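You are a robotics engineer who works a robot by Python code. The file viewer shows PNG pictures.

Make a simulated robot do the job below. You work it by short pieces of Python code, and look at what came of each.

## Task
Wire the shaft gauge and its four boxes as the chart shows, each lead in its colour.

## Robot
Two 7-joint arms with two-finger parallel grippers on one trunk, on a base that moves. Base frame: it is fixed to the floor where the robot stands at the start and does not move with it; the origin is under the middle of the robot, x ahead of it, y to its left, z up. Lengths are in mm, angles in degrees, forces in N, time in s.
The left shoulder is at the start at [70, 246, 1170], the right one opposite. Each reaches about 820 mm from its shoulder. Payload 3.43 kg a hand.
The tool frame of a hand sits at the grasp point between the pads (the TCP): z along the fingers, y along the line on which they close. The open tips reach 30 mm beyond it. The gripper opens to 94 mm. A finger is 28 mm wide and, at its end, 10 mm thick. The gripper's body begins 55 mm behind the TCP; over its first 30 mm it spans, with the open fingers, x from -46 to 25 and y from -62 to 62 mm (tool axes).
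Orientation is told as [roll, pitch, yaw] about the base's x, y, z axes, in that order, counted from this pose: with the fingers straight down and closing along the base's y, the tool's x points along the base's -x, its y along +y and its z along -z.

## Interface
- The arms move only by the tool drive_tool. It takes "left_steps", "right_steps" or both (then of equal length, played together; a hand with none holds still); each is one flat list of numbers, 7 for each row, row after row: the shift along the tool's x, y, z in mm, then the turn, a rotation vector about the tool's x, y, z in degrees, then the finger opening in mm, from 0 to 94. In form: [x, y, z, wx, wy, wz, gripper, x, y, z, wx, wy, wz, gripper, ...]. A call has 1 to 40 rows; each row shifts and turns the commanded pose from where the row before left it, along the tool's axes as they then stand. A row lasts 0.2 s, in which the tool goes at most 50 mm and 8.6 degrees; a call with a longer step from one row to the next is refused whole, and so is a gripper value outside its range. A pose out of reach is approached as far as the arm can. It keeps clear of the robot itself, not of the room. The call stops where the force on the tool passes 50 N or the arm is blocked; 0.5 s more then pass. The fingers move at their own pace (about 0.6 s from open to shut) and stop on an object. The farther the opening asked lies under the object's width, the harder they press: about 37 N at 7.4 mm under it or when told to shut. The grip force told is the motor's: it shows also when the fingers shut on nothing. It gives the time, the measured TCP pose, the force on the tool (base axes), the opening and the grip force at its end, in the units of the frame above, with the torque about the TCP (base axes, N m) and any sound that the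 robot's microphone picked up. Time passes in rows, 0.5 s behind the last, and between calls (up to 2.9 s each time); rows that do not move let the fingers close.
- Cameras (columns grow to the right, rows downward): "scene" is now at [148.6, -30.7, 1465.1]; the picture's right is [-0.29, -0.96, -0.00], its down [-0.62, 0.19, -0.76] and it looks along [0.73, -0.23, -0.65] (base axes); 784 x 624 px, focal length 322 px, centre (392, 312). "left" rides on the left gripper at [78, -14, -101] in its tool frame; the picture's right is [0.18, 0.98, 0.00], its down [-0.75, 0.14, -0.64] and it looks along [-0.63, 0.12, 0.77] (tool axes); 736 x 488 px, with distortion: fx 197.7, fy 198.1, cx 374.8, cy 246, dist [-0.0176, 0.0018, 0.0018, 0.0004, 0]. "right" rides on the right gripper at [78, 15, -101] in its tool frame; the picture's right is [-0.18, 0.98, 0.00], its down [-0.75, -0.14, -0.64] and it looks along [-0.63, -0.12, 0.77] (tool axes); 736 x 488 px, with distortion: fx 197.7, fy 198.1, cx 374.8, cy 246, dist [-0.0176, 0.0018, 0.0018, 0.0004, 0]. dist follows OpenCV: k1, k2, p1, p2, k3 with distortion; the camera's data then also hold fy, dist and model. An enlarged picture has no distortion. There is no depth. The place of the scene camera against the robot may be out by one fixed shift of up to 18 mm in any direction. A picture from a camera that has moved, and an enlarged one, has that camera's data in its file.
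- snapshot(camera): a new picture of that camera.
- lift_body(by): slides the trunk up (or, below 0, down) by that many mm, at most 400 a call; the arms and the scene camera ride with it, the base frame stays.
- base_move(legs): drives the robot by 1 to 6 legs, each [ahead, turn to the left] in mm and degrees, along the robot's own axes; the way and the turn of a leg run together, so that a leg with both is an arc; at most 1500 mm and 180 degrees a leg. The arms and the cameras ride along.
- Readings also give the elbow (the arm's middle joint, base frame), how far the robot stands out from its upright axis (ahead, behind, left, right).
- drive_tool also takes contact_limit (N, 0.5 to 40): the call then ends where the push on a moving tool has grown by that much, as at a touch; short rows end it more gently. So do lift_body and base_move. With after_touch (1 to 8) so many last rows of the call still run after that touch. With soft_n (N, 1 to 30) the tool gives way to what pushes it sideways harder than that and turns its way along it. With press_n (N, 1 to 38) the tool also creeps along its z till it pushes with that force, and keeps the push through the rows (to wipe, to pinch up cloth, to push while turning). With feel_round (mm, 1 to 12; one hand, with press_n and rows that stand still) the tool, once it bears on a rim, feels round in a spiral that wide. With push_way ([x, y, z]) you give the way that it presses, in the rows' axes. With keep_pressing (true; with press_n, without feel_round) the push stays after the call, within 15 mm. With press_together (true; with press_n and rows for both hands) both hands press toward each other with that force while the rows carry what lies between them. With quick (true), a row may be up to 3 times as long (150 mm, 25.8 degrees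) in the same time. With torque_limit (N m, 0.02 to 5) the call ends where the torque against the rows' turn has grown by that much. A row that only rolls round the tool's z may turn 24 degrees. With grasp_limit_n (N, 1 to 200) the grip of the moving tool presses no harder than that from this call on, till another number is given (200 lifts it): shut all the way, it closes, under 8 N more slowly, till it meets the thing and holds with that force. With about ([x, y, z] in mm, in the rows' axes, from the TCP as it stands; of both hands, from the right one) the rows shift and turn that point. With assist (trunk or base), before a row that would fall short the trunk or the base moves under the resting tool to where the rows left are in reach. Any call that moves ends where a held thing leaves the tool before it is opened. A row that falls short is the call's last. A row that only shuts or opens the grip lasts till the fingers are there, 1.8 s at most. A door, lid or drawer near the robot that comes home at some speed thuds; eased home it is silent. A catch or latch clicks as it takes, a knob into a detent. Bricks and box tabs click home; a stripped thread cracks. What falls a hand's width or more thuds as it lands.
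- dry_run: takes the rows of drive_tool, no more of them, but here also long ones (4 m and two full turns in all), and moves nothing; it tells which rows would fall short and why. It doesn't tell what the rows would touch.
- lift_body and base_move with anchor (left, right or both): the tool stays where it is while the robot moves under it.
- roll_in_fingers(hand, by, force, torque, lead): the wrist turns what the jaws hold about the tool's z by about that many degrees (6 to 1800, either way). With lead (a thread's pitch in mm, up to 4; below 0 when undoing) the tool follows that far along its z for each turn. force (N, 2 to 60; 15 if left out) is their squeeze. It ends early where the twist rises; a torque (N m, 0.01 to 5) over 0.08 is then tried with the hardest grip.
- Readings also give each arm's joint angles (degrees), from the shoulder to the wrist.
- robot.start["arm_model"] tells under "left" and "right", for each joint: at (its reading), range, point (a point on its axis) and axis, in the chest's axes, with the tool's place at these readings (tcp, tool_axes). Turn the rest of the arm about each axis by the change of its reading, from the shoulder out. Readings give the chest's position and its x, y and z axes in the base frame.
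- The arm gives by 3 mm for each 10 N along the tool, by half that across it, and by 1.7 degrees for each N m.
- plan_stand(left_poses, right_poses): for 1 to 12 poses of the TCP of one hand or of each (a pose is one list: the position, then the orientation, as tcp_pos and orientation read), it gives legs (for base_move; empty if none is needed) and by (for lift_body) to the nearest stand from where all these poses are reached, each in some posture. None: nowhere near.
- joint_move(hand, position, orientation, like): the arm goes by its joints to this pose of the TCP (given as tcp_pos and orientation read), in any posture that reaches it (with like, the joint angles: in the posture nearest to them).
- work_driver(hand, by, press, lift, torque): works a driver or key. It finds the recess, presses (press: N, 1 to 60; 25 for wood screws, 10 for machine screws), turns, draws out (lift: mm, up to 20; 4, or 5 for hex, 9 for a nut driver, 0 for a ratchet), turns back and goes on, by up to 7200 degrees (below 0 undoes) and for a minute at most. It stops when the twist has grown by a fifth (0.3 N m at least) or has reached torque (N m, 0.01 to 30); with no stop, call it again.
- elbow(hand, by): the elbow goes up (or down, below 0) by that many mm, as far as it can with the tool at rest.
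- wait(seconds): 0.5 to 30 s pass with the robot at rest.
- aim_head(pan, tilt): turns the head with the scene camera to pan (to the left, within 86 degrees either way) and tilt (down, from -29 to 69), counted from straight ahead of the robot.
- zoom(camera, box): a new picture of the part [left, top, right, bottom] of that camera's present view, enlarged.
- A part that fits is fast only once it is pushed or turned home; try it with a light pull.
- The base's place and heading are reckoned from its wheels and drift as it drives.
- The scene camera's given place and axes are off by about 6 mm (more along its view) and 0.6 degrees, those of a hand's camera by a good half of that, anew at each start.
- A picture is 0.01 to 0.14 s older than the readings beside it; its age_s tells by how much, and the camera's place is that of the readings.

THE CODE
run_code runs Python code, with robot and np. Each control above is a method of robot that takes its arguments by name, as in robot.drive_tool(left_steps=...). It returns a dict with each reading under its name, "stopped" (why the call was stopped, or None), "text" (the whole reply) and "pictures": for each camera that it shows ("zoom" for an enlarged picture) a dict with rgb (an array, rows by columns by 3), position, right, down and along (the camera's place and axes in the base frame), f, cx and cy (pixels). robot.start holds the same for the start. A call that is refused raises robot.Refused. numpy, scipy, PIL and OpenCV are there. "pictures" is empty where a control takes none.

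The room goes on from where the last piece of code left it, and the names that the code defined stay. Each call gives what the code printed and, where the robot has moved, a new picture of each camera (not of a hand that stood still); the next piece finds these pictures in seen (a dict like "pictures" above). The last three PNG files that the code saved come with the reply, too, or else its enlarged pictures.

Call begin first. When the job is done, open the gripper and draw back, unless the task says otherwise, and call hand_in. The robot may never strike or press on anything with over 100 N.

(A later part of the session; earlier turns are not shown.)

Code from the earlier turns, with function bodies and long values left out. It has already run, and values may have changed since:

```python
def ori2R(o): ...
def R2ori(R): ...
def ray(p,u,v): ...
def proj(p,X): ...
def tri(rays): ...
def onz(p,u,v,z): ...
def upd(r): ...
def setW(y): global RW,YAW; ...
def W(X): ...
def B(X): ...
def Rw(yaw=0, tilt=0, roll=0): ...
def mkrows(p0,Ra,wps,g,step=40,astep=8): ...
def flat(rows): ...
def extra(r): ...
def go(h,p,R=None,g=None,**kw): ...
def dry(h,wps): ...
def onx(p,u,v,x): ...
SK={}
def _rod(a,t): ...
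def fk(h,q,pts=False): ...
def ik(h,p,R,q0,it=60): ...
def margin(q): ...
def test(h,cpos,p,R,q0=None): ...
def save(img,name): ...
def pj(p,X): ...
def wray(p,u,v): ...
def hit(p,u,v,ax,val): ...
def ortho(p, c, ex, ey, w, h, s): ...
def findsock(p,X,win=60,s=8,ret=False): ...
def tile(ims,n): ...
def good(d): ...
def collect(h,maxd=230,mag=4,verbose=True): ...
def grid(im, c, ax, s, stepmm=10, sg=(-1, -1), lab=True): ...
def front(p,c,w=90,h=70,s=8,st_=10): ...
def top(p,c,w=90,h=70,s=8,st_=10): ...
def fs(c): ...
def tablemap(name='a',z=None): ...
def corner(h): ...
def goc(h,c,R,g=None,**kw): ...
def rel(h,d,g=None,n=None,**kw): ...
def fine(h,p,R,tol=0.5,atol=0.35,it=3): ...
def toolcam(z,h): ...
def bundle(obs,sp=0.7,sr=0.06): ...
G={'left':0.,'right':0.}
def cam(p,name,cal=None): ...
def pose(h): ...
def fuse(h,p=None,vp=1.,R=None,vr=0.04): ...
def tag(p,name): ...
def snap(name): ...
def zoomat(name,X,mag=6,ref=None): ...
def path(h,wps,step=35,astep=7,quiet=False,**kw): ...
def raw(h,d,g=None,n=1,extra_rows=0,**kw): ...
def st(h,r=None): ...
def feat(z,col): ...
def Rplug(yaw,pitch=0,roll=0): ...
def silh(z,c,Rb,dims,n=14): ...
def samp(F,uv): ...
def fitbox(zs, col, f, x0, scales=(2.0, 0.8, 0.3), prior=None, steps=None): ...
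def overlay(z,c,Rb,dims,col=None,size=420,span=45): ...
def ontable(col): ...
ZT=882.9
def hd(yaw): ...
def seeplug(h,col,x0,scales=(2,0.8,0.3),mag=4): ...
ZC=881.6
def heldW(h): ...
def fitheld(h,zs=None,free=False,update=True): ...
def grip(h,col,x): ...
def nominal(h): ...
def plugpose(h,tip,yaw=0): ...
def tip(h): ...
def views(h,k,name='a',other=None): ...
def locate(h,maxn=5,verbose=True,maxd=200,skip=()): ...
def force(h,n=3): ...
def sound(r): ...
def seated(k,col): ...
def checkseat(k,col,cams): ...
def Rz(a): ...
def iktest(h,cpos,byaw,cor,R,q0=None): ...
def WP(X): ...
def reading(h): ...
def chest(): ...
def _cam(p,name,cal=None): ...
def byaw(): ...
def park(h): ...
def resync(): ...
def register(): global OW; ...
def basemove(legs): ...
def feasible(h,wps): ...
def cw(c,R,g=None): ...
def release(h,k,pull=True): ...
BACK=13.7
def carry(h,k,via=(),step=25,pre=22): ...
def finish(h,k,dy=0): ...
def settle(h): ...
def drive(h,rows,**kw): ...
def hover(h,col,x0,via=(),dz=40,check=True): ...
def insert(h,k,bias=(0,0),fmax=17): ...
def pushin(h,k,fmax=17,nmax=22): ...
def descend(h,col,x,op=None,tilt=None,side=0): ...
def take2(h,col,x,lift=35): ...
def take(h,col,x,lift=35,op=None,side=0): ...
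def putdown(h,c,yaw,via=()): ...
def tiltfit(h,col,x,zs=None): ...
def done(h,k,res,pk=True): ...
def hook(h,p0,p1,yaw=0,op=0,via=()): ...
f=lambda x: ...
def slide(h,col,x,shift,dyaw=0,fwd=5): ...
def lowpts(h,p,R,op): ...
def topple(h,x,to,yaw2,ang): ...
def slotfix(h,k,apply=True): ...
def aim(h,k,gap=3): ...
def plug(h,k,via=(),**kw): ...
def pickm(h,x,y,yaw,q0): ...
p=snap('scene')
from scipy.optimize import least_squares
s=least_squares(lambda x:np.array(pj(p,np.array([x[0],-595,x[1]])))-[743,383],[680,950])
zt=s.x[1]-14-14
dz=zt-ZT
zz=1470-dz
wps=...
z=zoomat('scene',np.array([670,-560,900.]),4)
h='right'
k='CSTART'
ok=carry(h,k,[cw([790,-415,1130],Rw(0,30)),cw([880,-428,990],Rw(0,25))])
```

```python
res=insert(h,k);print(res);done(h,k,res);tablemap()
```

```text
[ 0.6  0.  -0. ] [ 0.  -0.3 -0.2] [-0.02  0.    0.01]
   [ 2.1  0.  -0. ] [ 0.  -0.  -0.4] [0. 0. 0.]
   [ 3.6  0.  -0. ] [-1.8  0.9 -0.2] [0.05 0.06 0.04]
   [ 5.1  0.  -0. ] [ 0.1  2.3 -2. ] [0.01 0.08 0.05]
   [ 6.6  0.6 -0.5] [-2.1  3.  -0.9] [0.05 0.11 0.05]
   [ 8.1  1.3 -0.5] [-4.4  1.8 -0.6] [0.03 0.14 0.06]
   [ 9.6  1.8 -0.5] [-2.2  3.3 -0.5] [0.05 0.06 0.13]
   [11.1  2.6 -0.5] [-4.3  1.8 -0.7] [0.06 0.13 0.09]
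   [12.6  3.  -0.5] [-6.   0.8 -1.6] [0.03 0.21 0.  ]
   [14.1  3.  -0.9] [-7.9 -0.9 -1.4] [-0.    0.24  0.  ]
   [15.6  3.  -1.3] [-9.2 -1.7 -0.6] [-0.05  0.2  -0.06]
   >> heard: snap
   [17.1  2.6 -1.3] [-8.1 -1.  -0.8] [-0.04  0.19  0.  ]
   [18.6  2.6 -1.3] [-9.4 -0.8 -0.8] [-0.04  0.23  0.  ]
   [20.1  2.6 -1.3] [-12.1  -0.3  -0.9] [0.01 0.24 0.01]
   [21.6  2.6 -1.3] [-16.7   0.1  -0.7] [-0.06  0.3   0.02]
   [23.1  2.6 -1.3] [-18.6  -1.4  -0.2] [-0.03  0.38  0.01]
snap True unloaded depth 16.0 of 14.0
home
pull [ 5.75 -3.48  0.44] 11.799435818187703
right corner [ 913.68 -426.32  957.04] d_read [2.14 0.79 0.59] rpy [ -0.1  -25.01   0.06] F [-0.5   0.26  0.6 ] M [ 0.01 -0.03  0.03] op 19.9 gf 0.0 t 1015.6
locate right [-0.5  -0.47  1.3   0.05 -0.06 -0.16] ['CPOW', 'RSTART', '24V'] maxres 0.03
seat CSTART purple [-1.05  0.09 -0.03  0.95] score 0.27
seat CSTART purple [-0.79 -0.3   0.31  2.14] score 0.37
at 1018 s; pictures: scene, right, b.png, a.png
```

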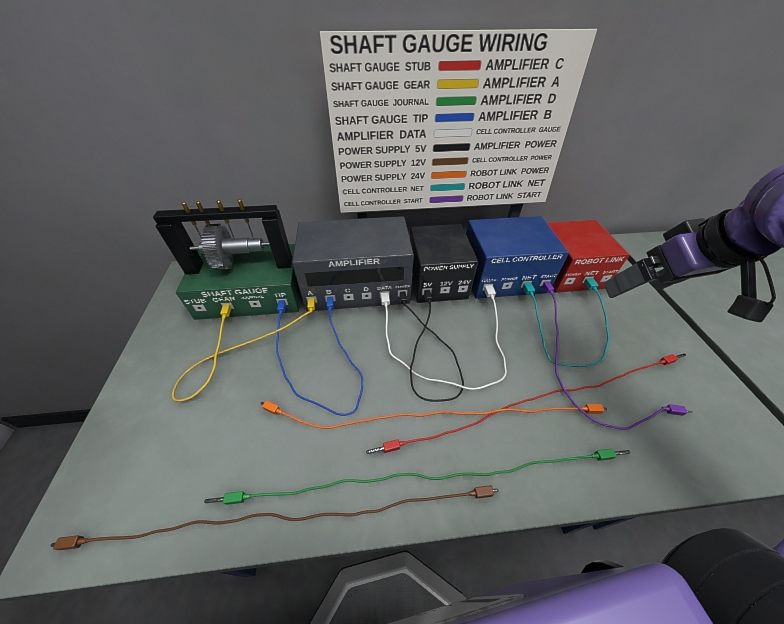

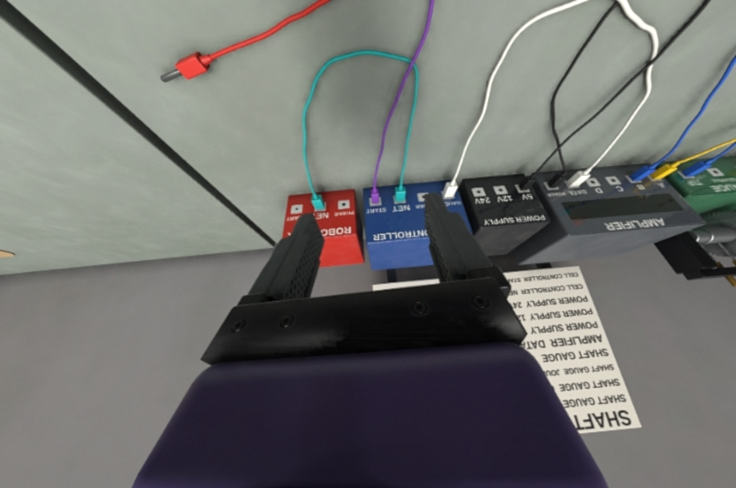

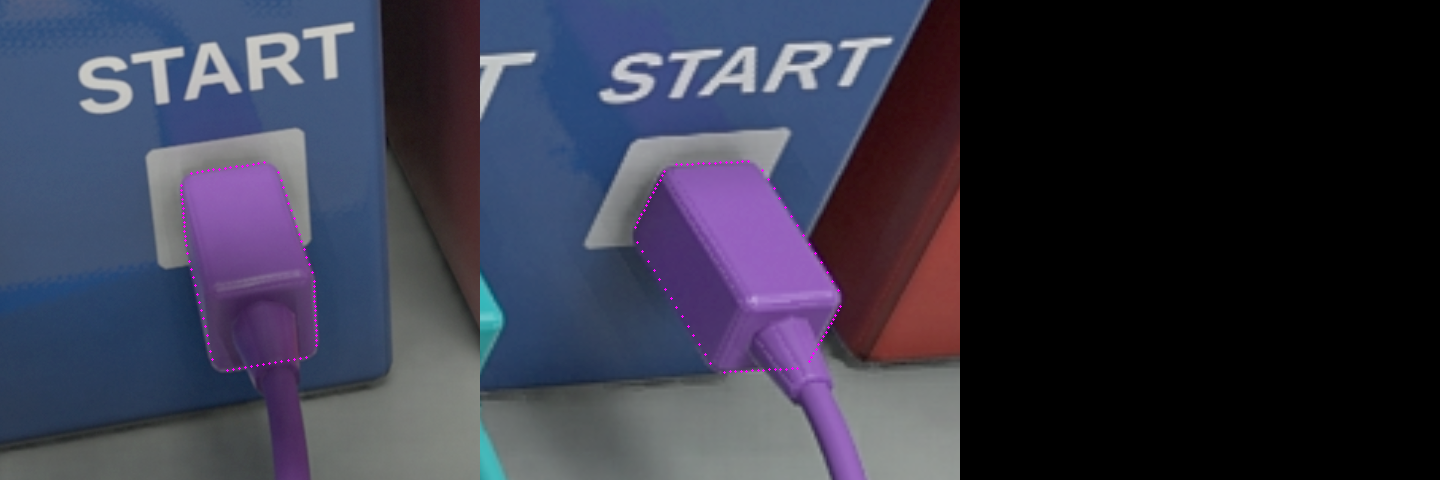

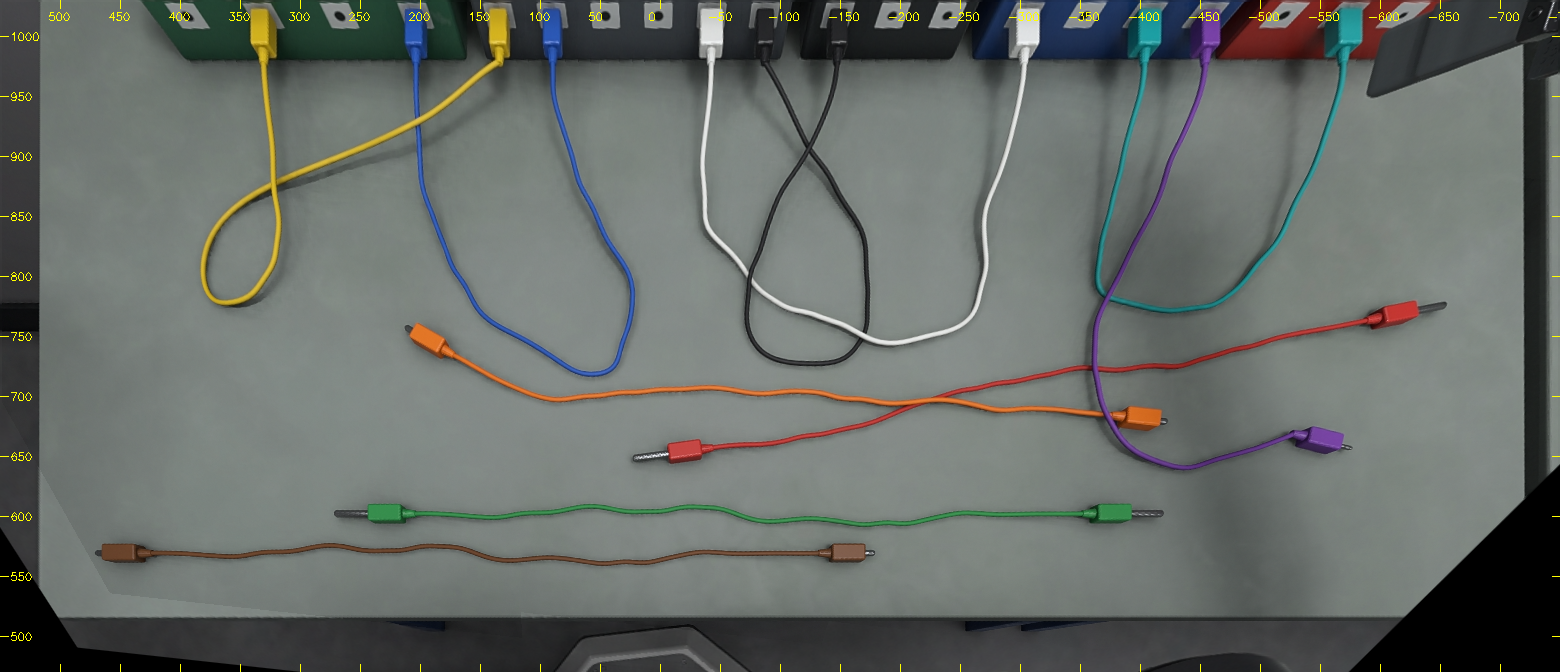

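```python
x,ims=hover('right','purple',[657,-543,-102],via=[cw([720,-530,1030],Rw(-50,25))])
if x is not None: save(tile(ims,3),'b')
```

```text
plug scene purple [ 663.5  -550.96 -104.61] score 0.43
right corner [ 668.9  -530.15  922.58] d_read [-0.21 -0.48 -0.85] rpy [  -0.    -25.   -104.61] F [0.13 0.25 0.4 ] M [ 0.01 -0.04  0.  ] op 24.8 gf 0.0 t 1023.8
q [106.8, 113.1, 69.0, 120.5, -75.9, -126.1, 162.6]
no sockets
plug right purple [ 662.72 -550.5  -104.52] score 0.27
at 1024 s; pictures: scene, right, b.png
```

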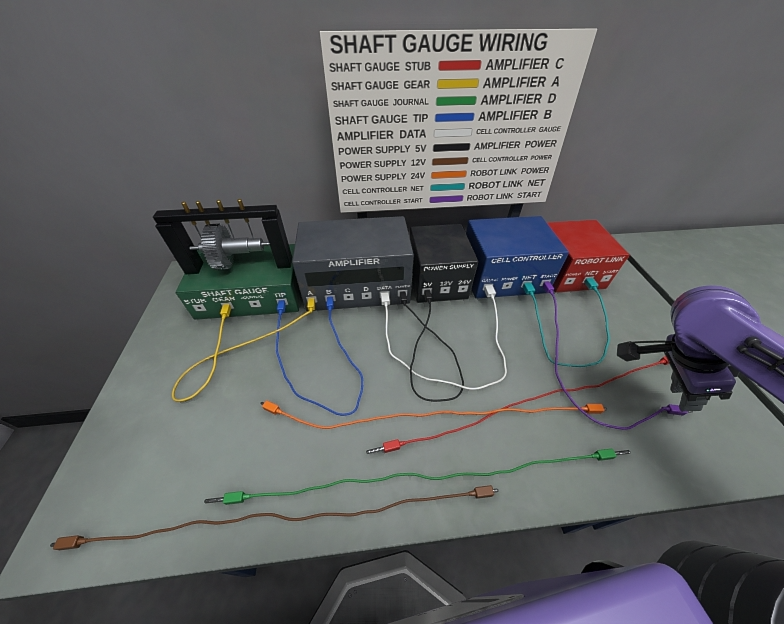

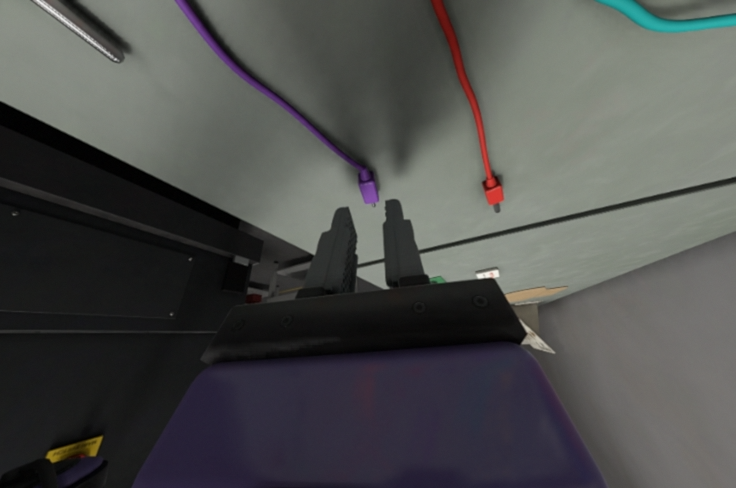

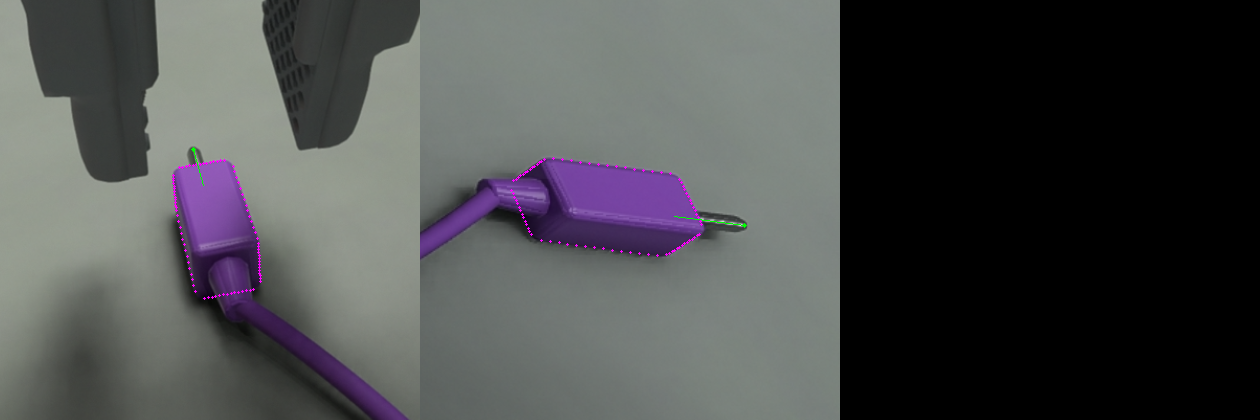

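```python
print(feasible('right',[cw(np.array([x[0],x[1],ZC+1])-BACK*hd(x[2]),Rw(x[2],25))])[:200])
i2=take('right','purple',x)
if i2: save(tile(i2,3),'b')
```

```text
every row is in reach
no sockets
right corner [ 666.23 -537.4   882.97] d_read [ 0.25 -2.07  0.67] rpy [   0.01  -24.93 -104.45] F [-0.04 -0.54  0.8 ] M [ 0.03 -0.01  0.01] op 23.0 gf 0.1 t 1029.6
plug right purple [ 662.91 -549.51 -104.77] score 0.25
shift since hover [ 0.19  0.99 -0.25]
right corner [ 666.23 -537.4   882.97] d_read [ 0.37 -2.14  0.57] rpy [   0.01  -24.93 -104.45] F [-0.48 -0.15 -0.2 ] M [-0.    0.01  0.  ] op 13.1 gf 37.0 t 1030.6
right corner [ 666.42 -537.48  917.56] d_read [ 1.28 -0.56 -2.73] rpy [   0.01  -24.93 -104.45] F [ 0.1   0.03 -0.3 ] M [ 0.   -0.01 -0.02] op 13.1 gf 37.1 t 1031.9
held fit [ 0.7   0.18 -0.04 -0.31 -0.42 -0.69] score 0.18 centre in tool [-2.76  0.12 28.51]
at 1032 s; pictures: scene, right, b.png
```

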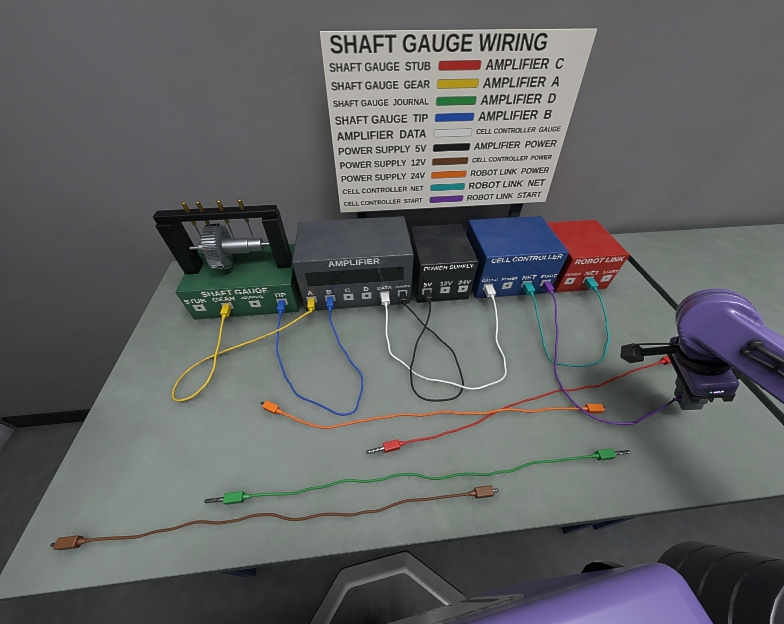

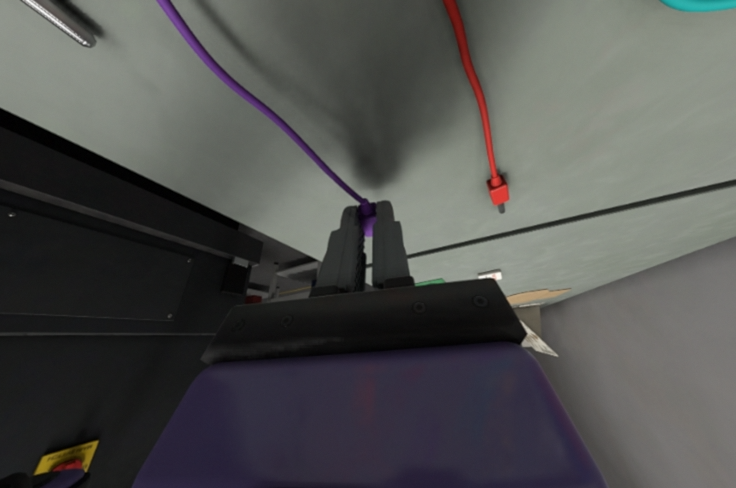

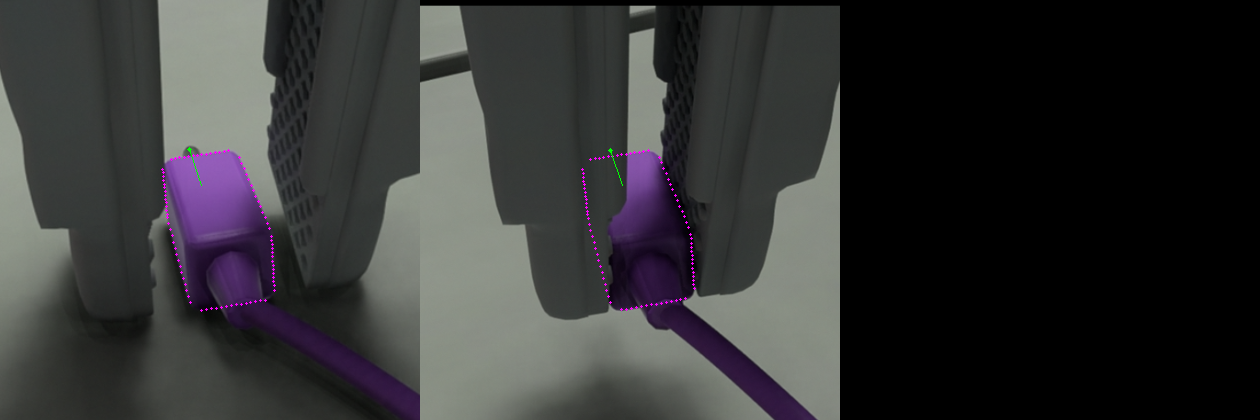

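```python
h='right';k='RSTART'
res=plug(h,k,[cw([680,-550,1000],Rw(-85,25)),cw([720,-570,1190],Rw(-30,30)),cw([860,-600,1170],Rw(0,30)),cw([900,-590,1000],Rw(0,25))])
```

```text
right corner [ 922.86 -584.59  919.96] d_read [-0.19 -0.19 -0.42] rpy [  0. -25.  -0.] F [ 0.19 -0.26  0.  ] M [-0.   -0.03 -0.02] op 13.1 gf 37.3 t 1039.9
slot [0.   1.19 0.2 ] 17.0 5.1
tip-sock [-9.72 -2.73  0.56]
slot [0.   0.03 1.13] 14.9 13.8
tip-sock [-5.    0.02 -1.16]
slot [ 0.   -0.12 -0.32] 16.1 13.8
tip-sock [-2.98  0.24  0.39]
held fit [ 0.79  0.13 -0.01 -0.08 -0.3  -0.65] score 0.12 centre in tool [-2.67  0.13 28.36]
   [ 0.5  0.1 -0.1] [-0.1  0.  -0.4] [-0.02  0.02 -0.01]
   [ 2.   0.1 -0.1] [-1.9 -2.1 -0. ] [-0.09  0.06 -0.1 ]
   [ 3.5 -0.4 -0.1] [-2.2 -1.  -1. ] [-0.06  0.08 -0.09]
   [ 5.  -0.4 -0.1] [-3.9 -1.5 -1.8] [-0.    0.17 -0.07]
   [ 6.5 -0.7 -0.5] [-2.8 -0.1 -0.7] [-0.    0.08  0.  ]
   [ 8.  -0.7 -0.5] [-4.   0.9 -2.5] [0.03 0.21 0.02]
   [ 9.5 -0.7 -1.1] [-6.1  0.9 -1.1] [0.03 0.19 0.05]
   [11.  -0.7 -1.1] [-7.4  0.5 -1.6] [0.04 0.23 0.06]
   [12.5 -0.7 -1.6] [-8.8 -0.3  0.5] [-0.03  0.15  0.  ]
   [14.  -0.7 -1.6] [-9.9  0.6  0.4] [-0.05  0.23 -0.02]
   >> heard: snap
   [15.5 -0.7 -1.6] [-7.6 -0.1  0.3] [0.02 0.21 0.01]
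   [17.  -0.7 -1.6] [-9.8  0.1  0.7] [-0.01  0.21  0.03]
   [18.5 -0.7 -1.6] [-13.4   2.3  -0.5] [0.08 0.27 0.04]
   [20.  -0.2 -1.6] [-14.3  -0.3  -0.2] [0.01 0.33 0.05]
   [21.5 -0.2 -1.6] [-18.7   0.9  -0.4] [0.05 0.33 0.02]
snap True unloaded depth 14.4 of 14.0
home
at 1060 s; pictures: scene, right, c.png
```

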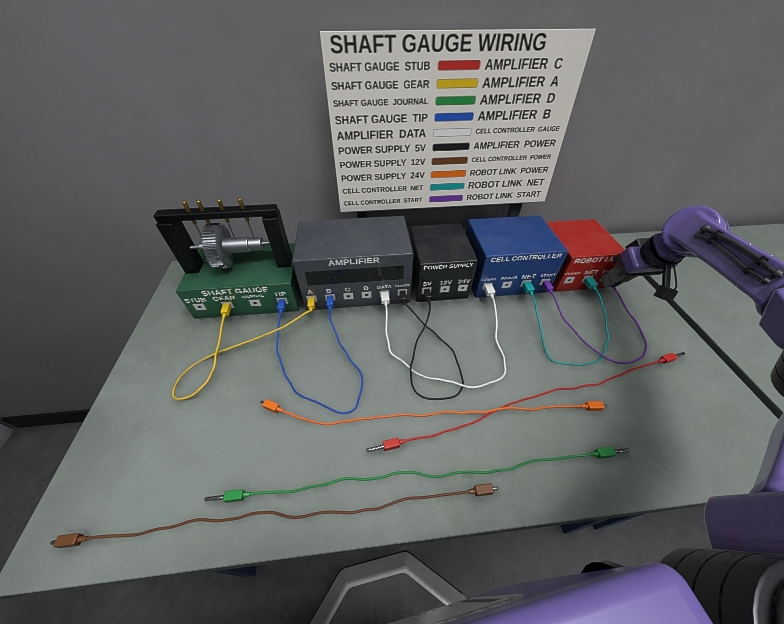

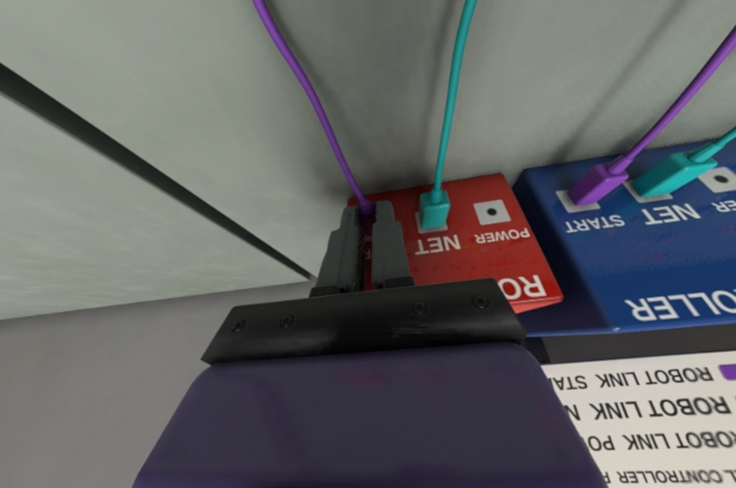

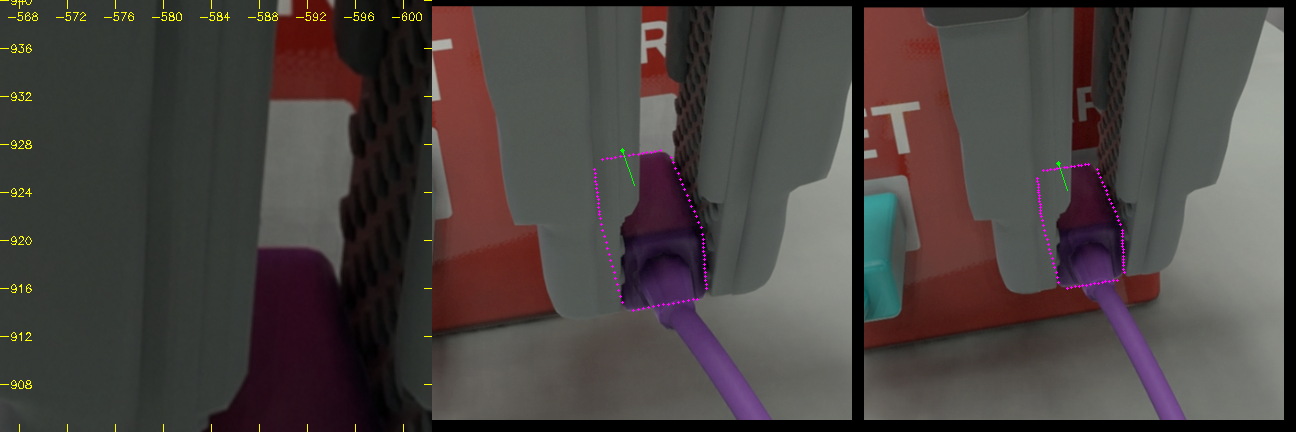

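```python
done(h,k,res);tablemap()
```

```text
pull [ 3.72 -3.29  0.98] 9.791115653155998
right corner [ 912.99 -583.22  956.8 ] d_read [ 2.23  1.44 -1.66] rpy [  0. -25.  -0.] F [ 1.02  0.43 -0.7 ] M [-0.01 -0.01 -0.01] op 19.9 gf 0.1 t 1070.1
locate right [-0.39  0.25 -0.44 -0.01  0.05  0.03] ['RPOW'] maxres 0.01
seat RSTART purple [ 0.67  0.47 -0.23 -1.14] score 0.23
seat RSTART purple [ 0.16 -0.03  0.02  1.69] score 0.18
at 1073 s; pictures: scene, right, left, b.png, a.png
```

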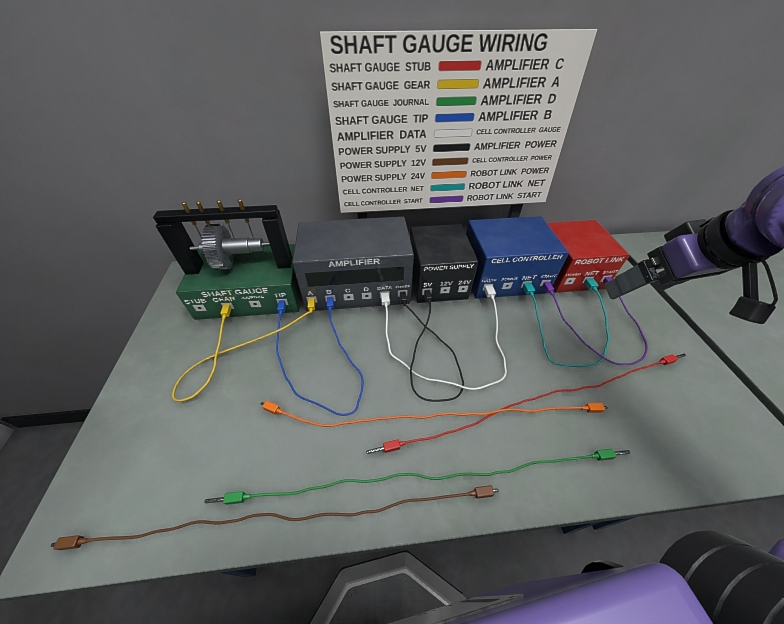

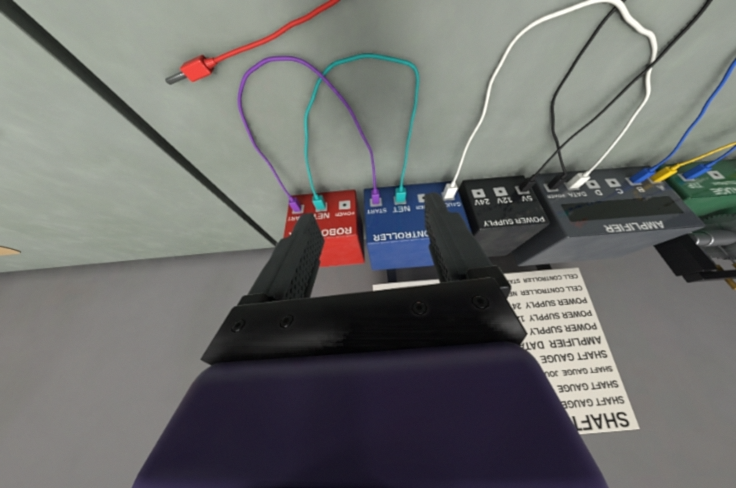

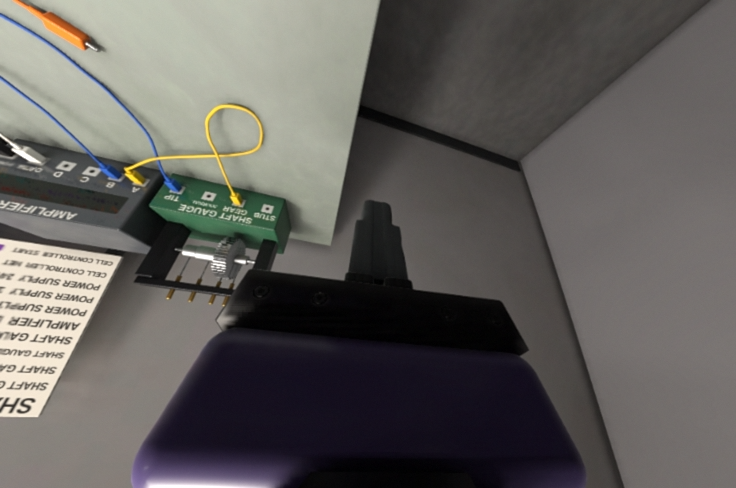

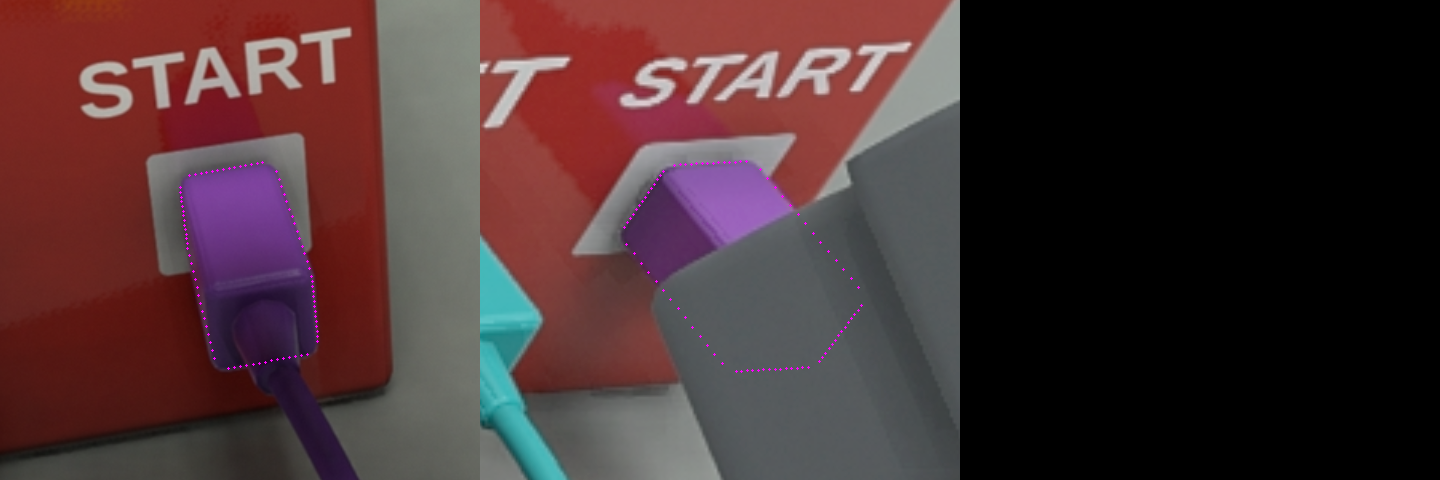

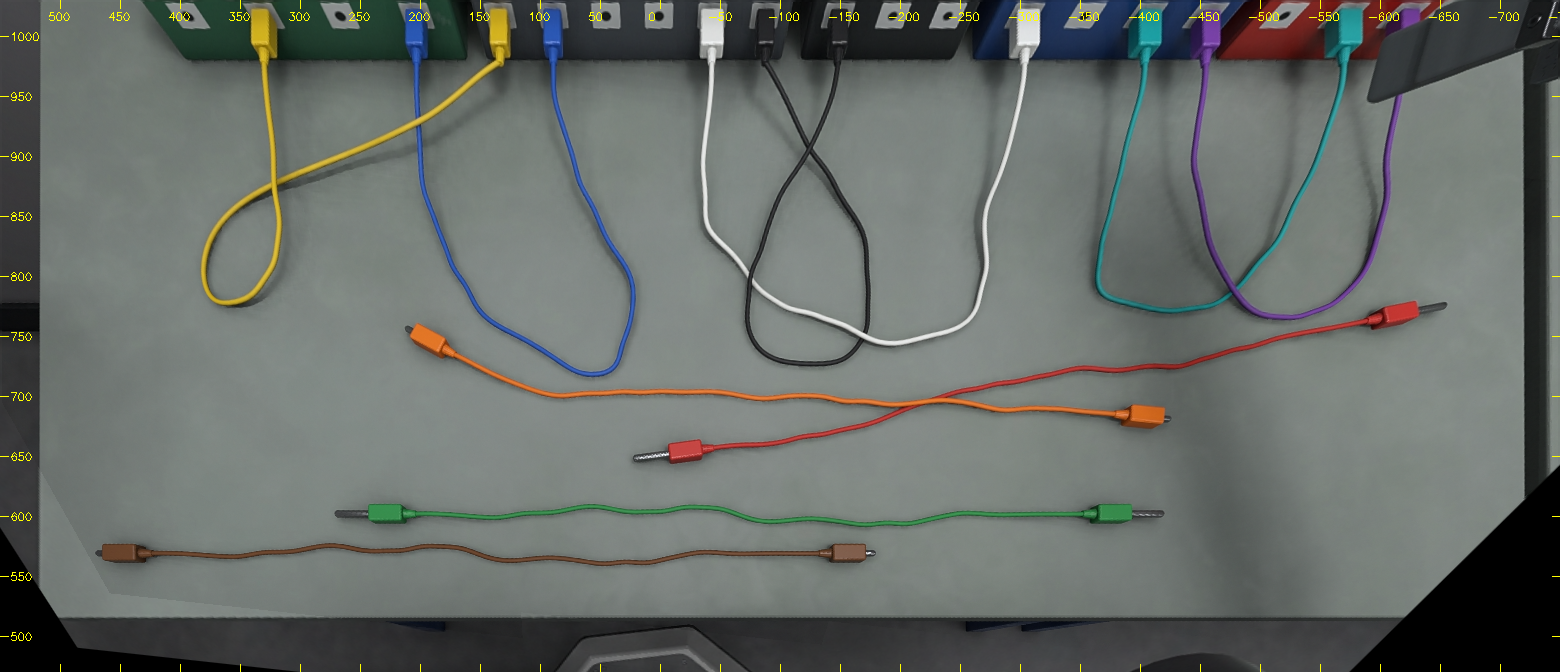

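```python
print(G)
x,ims=hover('right','orange',[746,189,58],via=[cw([800,-200,1080],Rw(25,25)),cw([750,100,1030],Rw(55,25))])
if x is not None: save(tile(ims,3),'b')
```

```text
{'left': 0, 'right': 80}
plug scene orange [746.49 192.17  61.37] score 0.35
right corner [735.98 173.18 922.94] d_read [-0.31  0.14  0.1 ] rpy [  0.   -25.    61.37] F [-0.79 -0.14  0.2 ] M [-0.02  0.03 -0.01] op 25.6 gf 0.1 t 1079.0
q [96.5, 12.1, 76.4, 102.4, -84.8, -66.8, 59.3]
locate right [-0.1  -0.82 -0.02 -0.23  0.01 -0.09] ['C'] maxres 0.02
plug right orange [744.58 191.39  61.42] score 0.27
at 1079 s; pictures: scene, right, b.png
```

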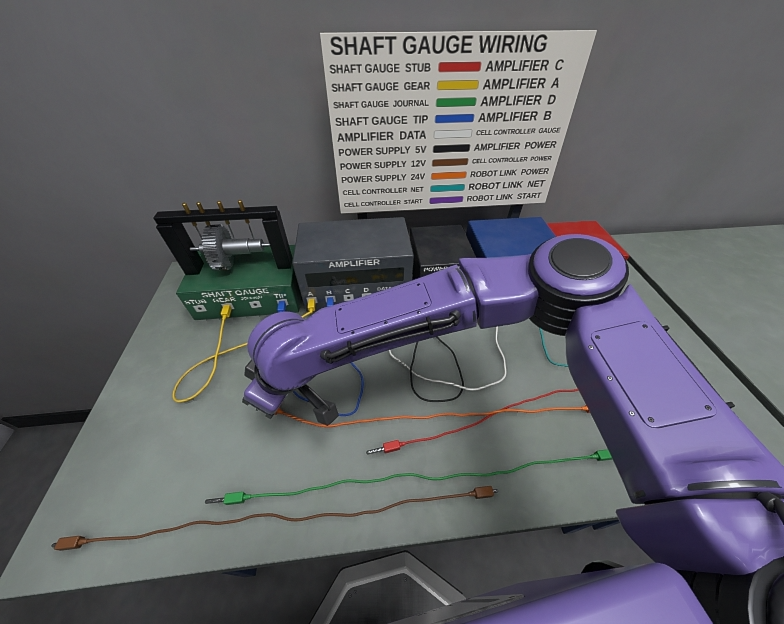

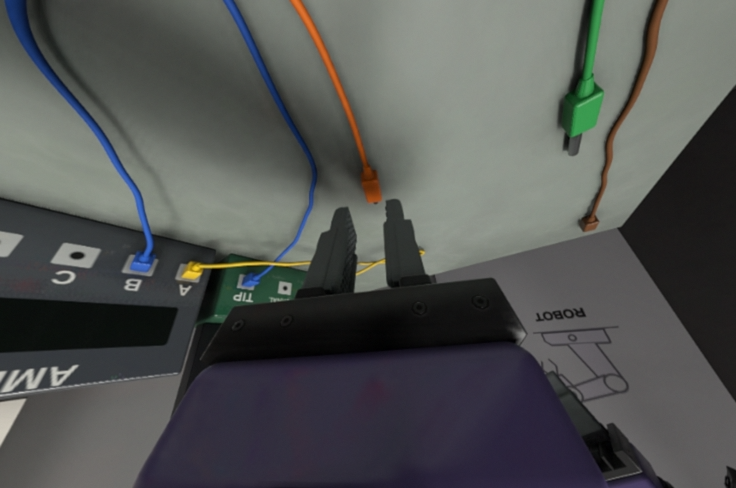

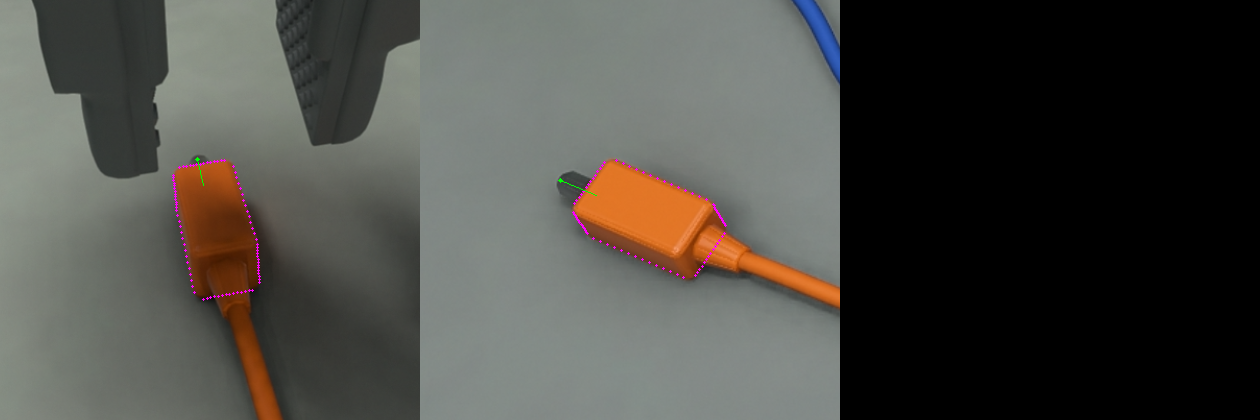

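```python
i2=take('right','orange',x)
if i2: save(tile(i2,3),'b')
wps=[cw([720,100,1120],Rw(55,35)),cw([720,-50,1310],Rw(45,55)),cw([720,-230,1420],Rw(20,68)),cw([710,-390,1480],Rw(0,70)),cw([710,-395,1570],Rw(0,72)),cw([710,-610,1570],Rw(-10,68))]
print(feasible('right',wps)[:400])
```

```text
no sockets
right corner [737.9  179.5  882.73] d_read [-1.2   1.96 -0.3 ] rpy [  0.17 -24.99  61.32] F [ 0.44 -0.39  0.4 ] M [-0.01  0.03 -0.02] op 23.3 gf 0.0 t 1085.0
plug right orange [744.83 190.56  61.81] score 0.25
shift since hover [ 0.25 -0.83  0.39]
right corner [737.9  179.5  882.73] d_read [-1.16  2.19 -0.3 ] rpy [  0.17 -24.99  61.32] F [-0.26 -0.19  0.7 ] M [ 0.02 -0.02  0.01] op 13.0 gf 36.9 t 1086.0
right corner [737.7  179.67 917.71] d_read [-1.48  1.32 -0.17] rpy [  0.17 -24.99  61.32] F [-0.11 -0.66 -0.3 ] M [-0.01  0.01  0.  ] op 12.9 gf 37.2 t 1087.2
held fit [ 1.14  0.77 -0.08  0.01 -0.9   0.46] score 0.15 centre in tool [-3.25  0.21 28.61]
every row is in reach
at 1087 s; pictures: scene, right, b.png
```

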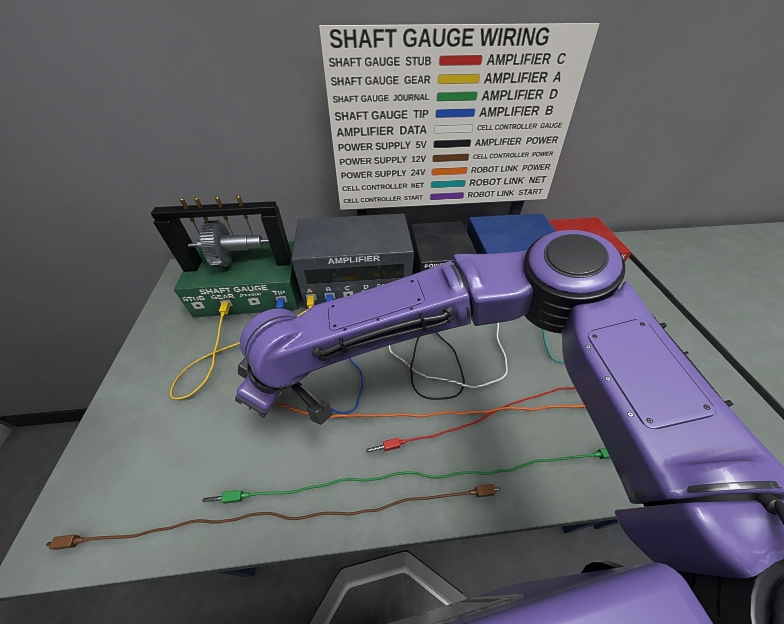

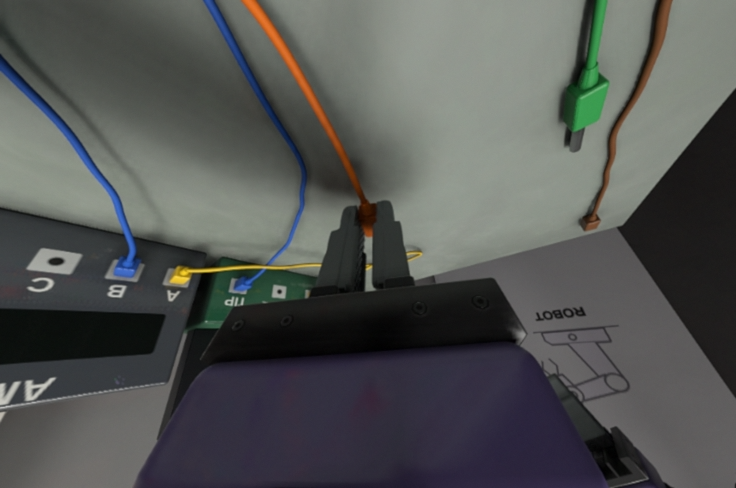

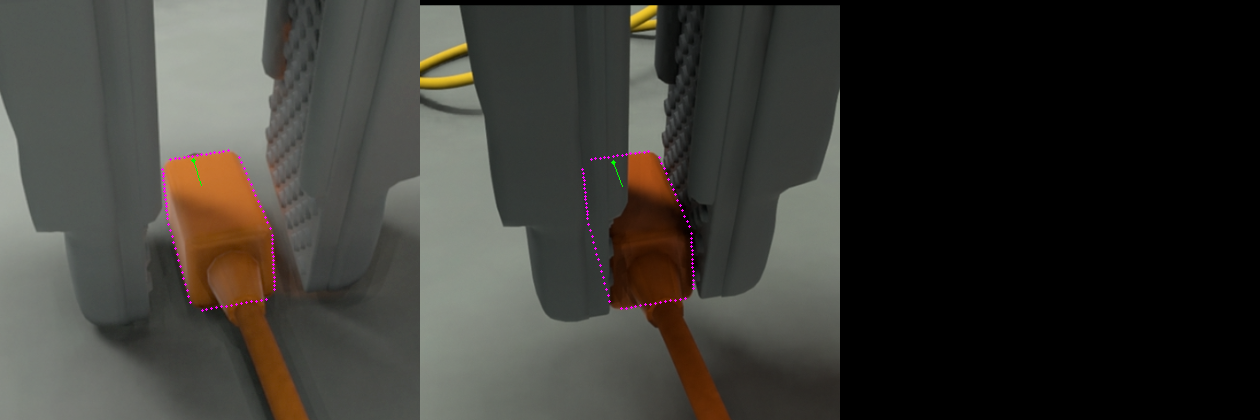

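```python
h='right'
path(h,wps[:4],step=22,astep=4,quiet=True);path(h,[cw([710,-395,1550],Rw(0,72))],step=6,quiet=True)
path(h,[cw([705,-620,1550],Rw(-10,68))],step=10,quiet=True);upd(robot.wait(seconds=3));st(h)
z=zoomat('scene',np.array([670,-590,930.]),3);save(z['rgb'],'a')
```

```text
right corner [ 704.93 -619.94 1550.13] d_read [-0.    0.37 -0.03] rpy [ -0.23 -67.91  -9.92] F [-0.22  0.04 -0.2 ] M [0.   0.   0.02] op 12.9 gf 37.4 t 1106.8
at 1107 s; pictures: scene, right, a.png
```

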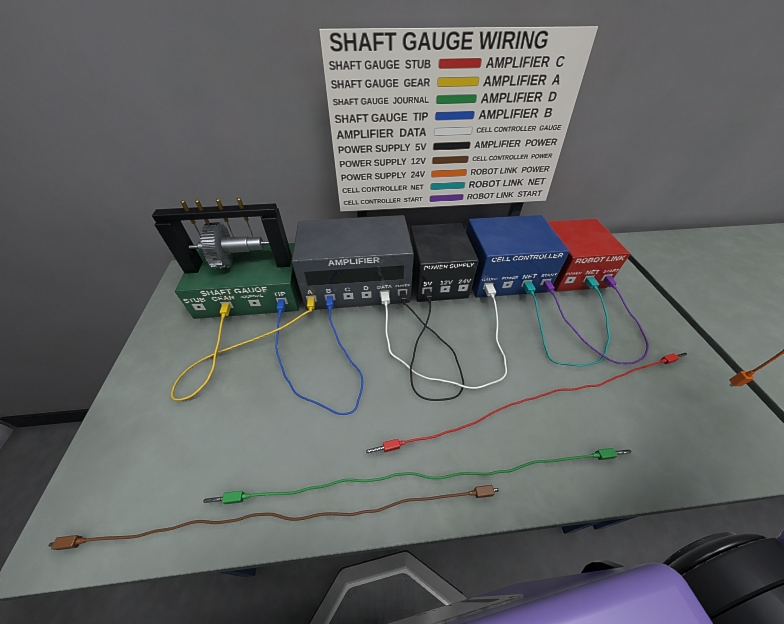

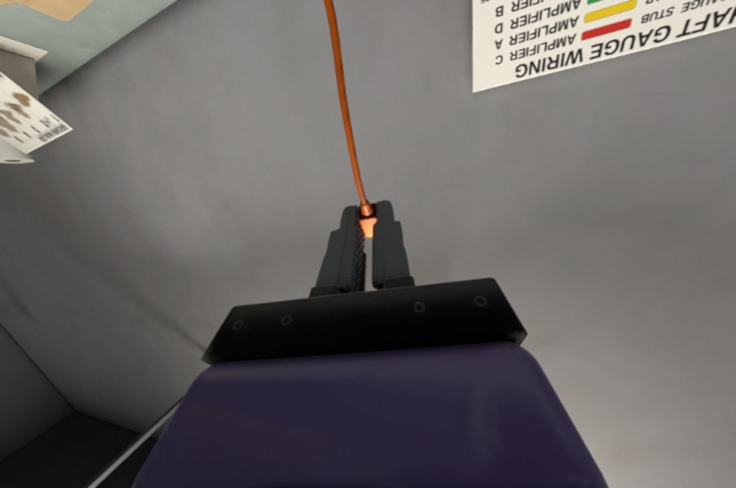

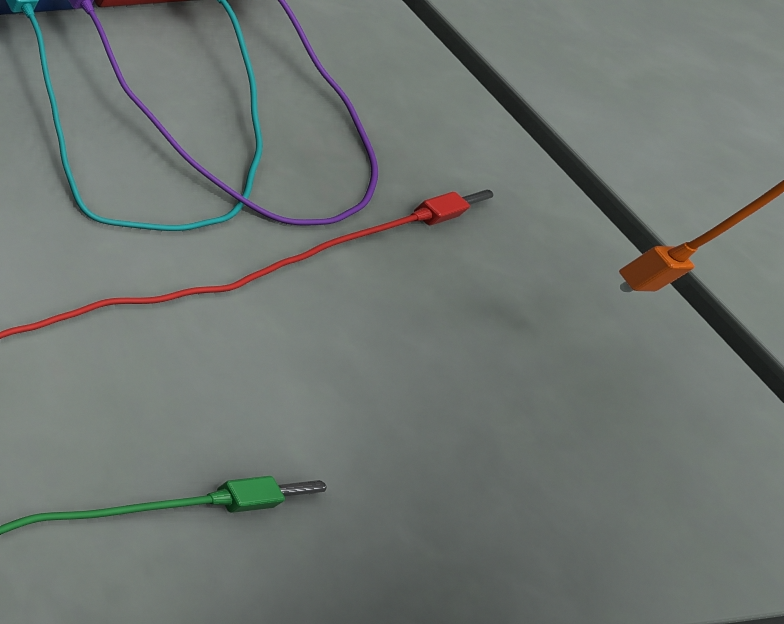

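```python
p=snap('scene')
s=least_squares(lambda x:np.array(pj(p,np.array([x[0],-615,x[1]])))-[741,378],[680,950]);print(s.x)
dz=s.x[1]-14-9-ZT;print(dz);zz=1550-dz
wps=[cw([712,-620,zz+3],Rw(-10,66)),cw([712,-590,zz-18],Rw(-10,64)),cw([715,-520,zz-62],Rw(-10,60)),cw([730,-380,zz-170],Rw(-5,48)),cw([800,-260,1130],Rw(0,30))]
print(feasible('right',wps)[:300])
r=path('right',wps[:3],step=6,astep=3,quiet=True);r=path('right',wps[3:],step=14,astep=3)
z=zoomat('scene',np.array([670,-520,900.]),3);save(z['rgb'],'a')
```

```text
[673.49 972.3 ]
66.3970118799889
every row is in reach
right corner [ 801.34 -259.99 1131.7 ] d_read [ 0.2  -0.01  0.24] rpy [  0.13 -29.93   0.11] F [ 0.32  0.31 -0.1 ] M [-0.01  0.01 -0.03] op 12.9 gf 37.2 t 1120.3
at 1120 s; pictures: scene, right, a.png
```

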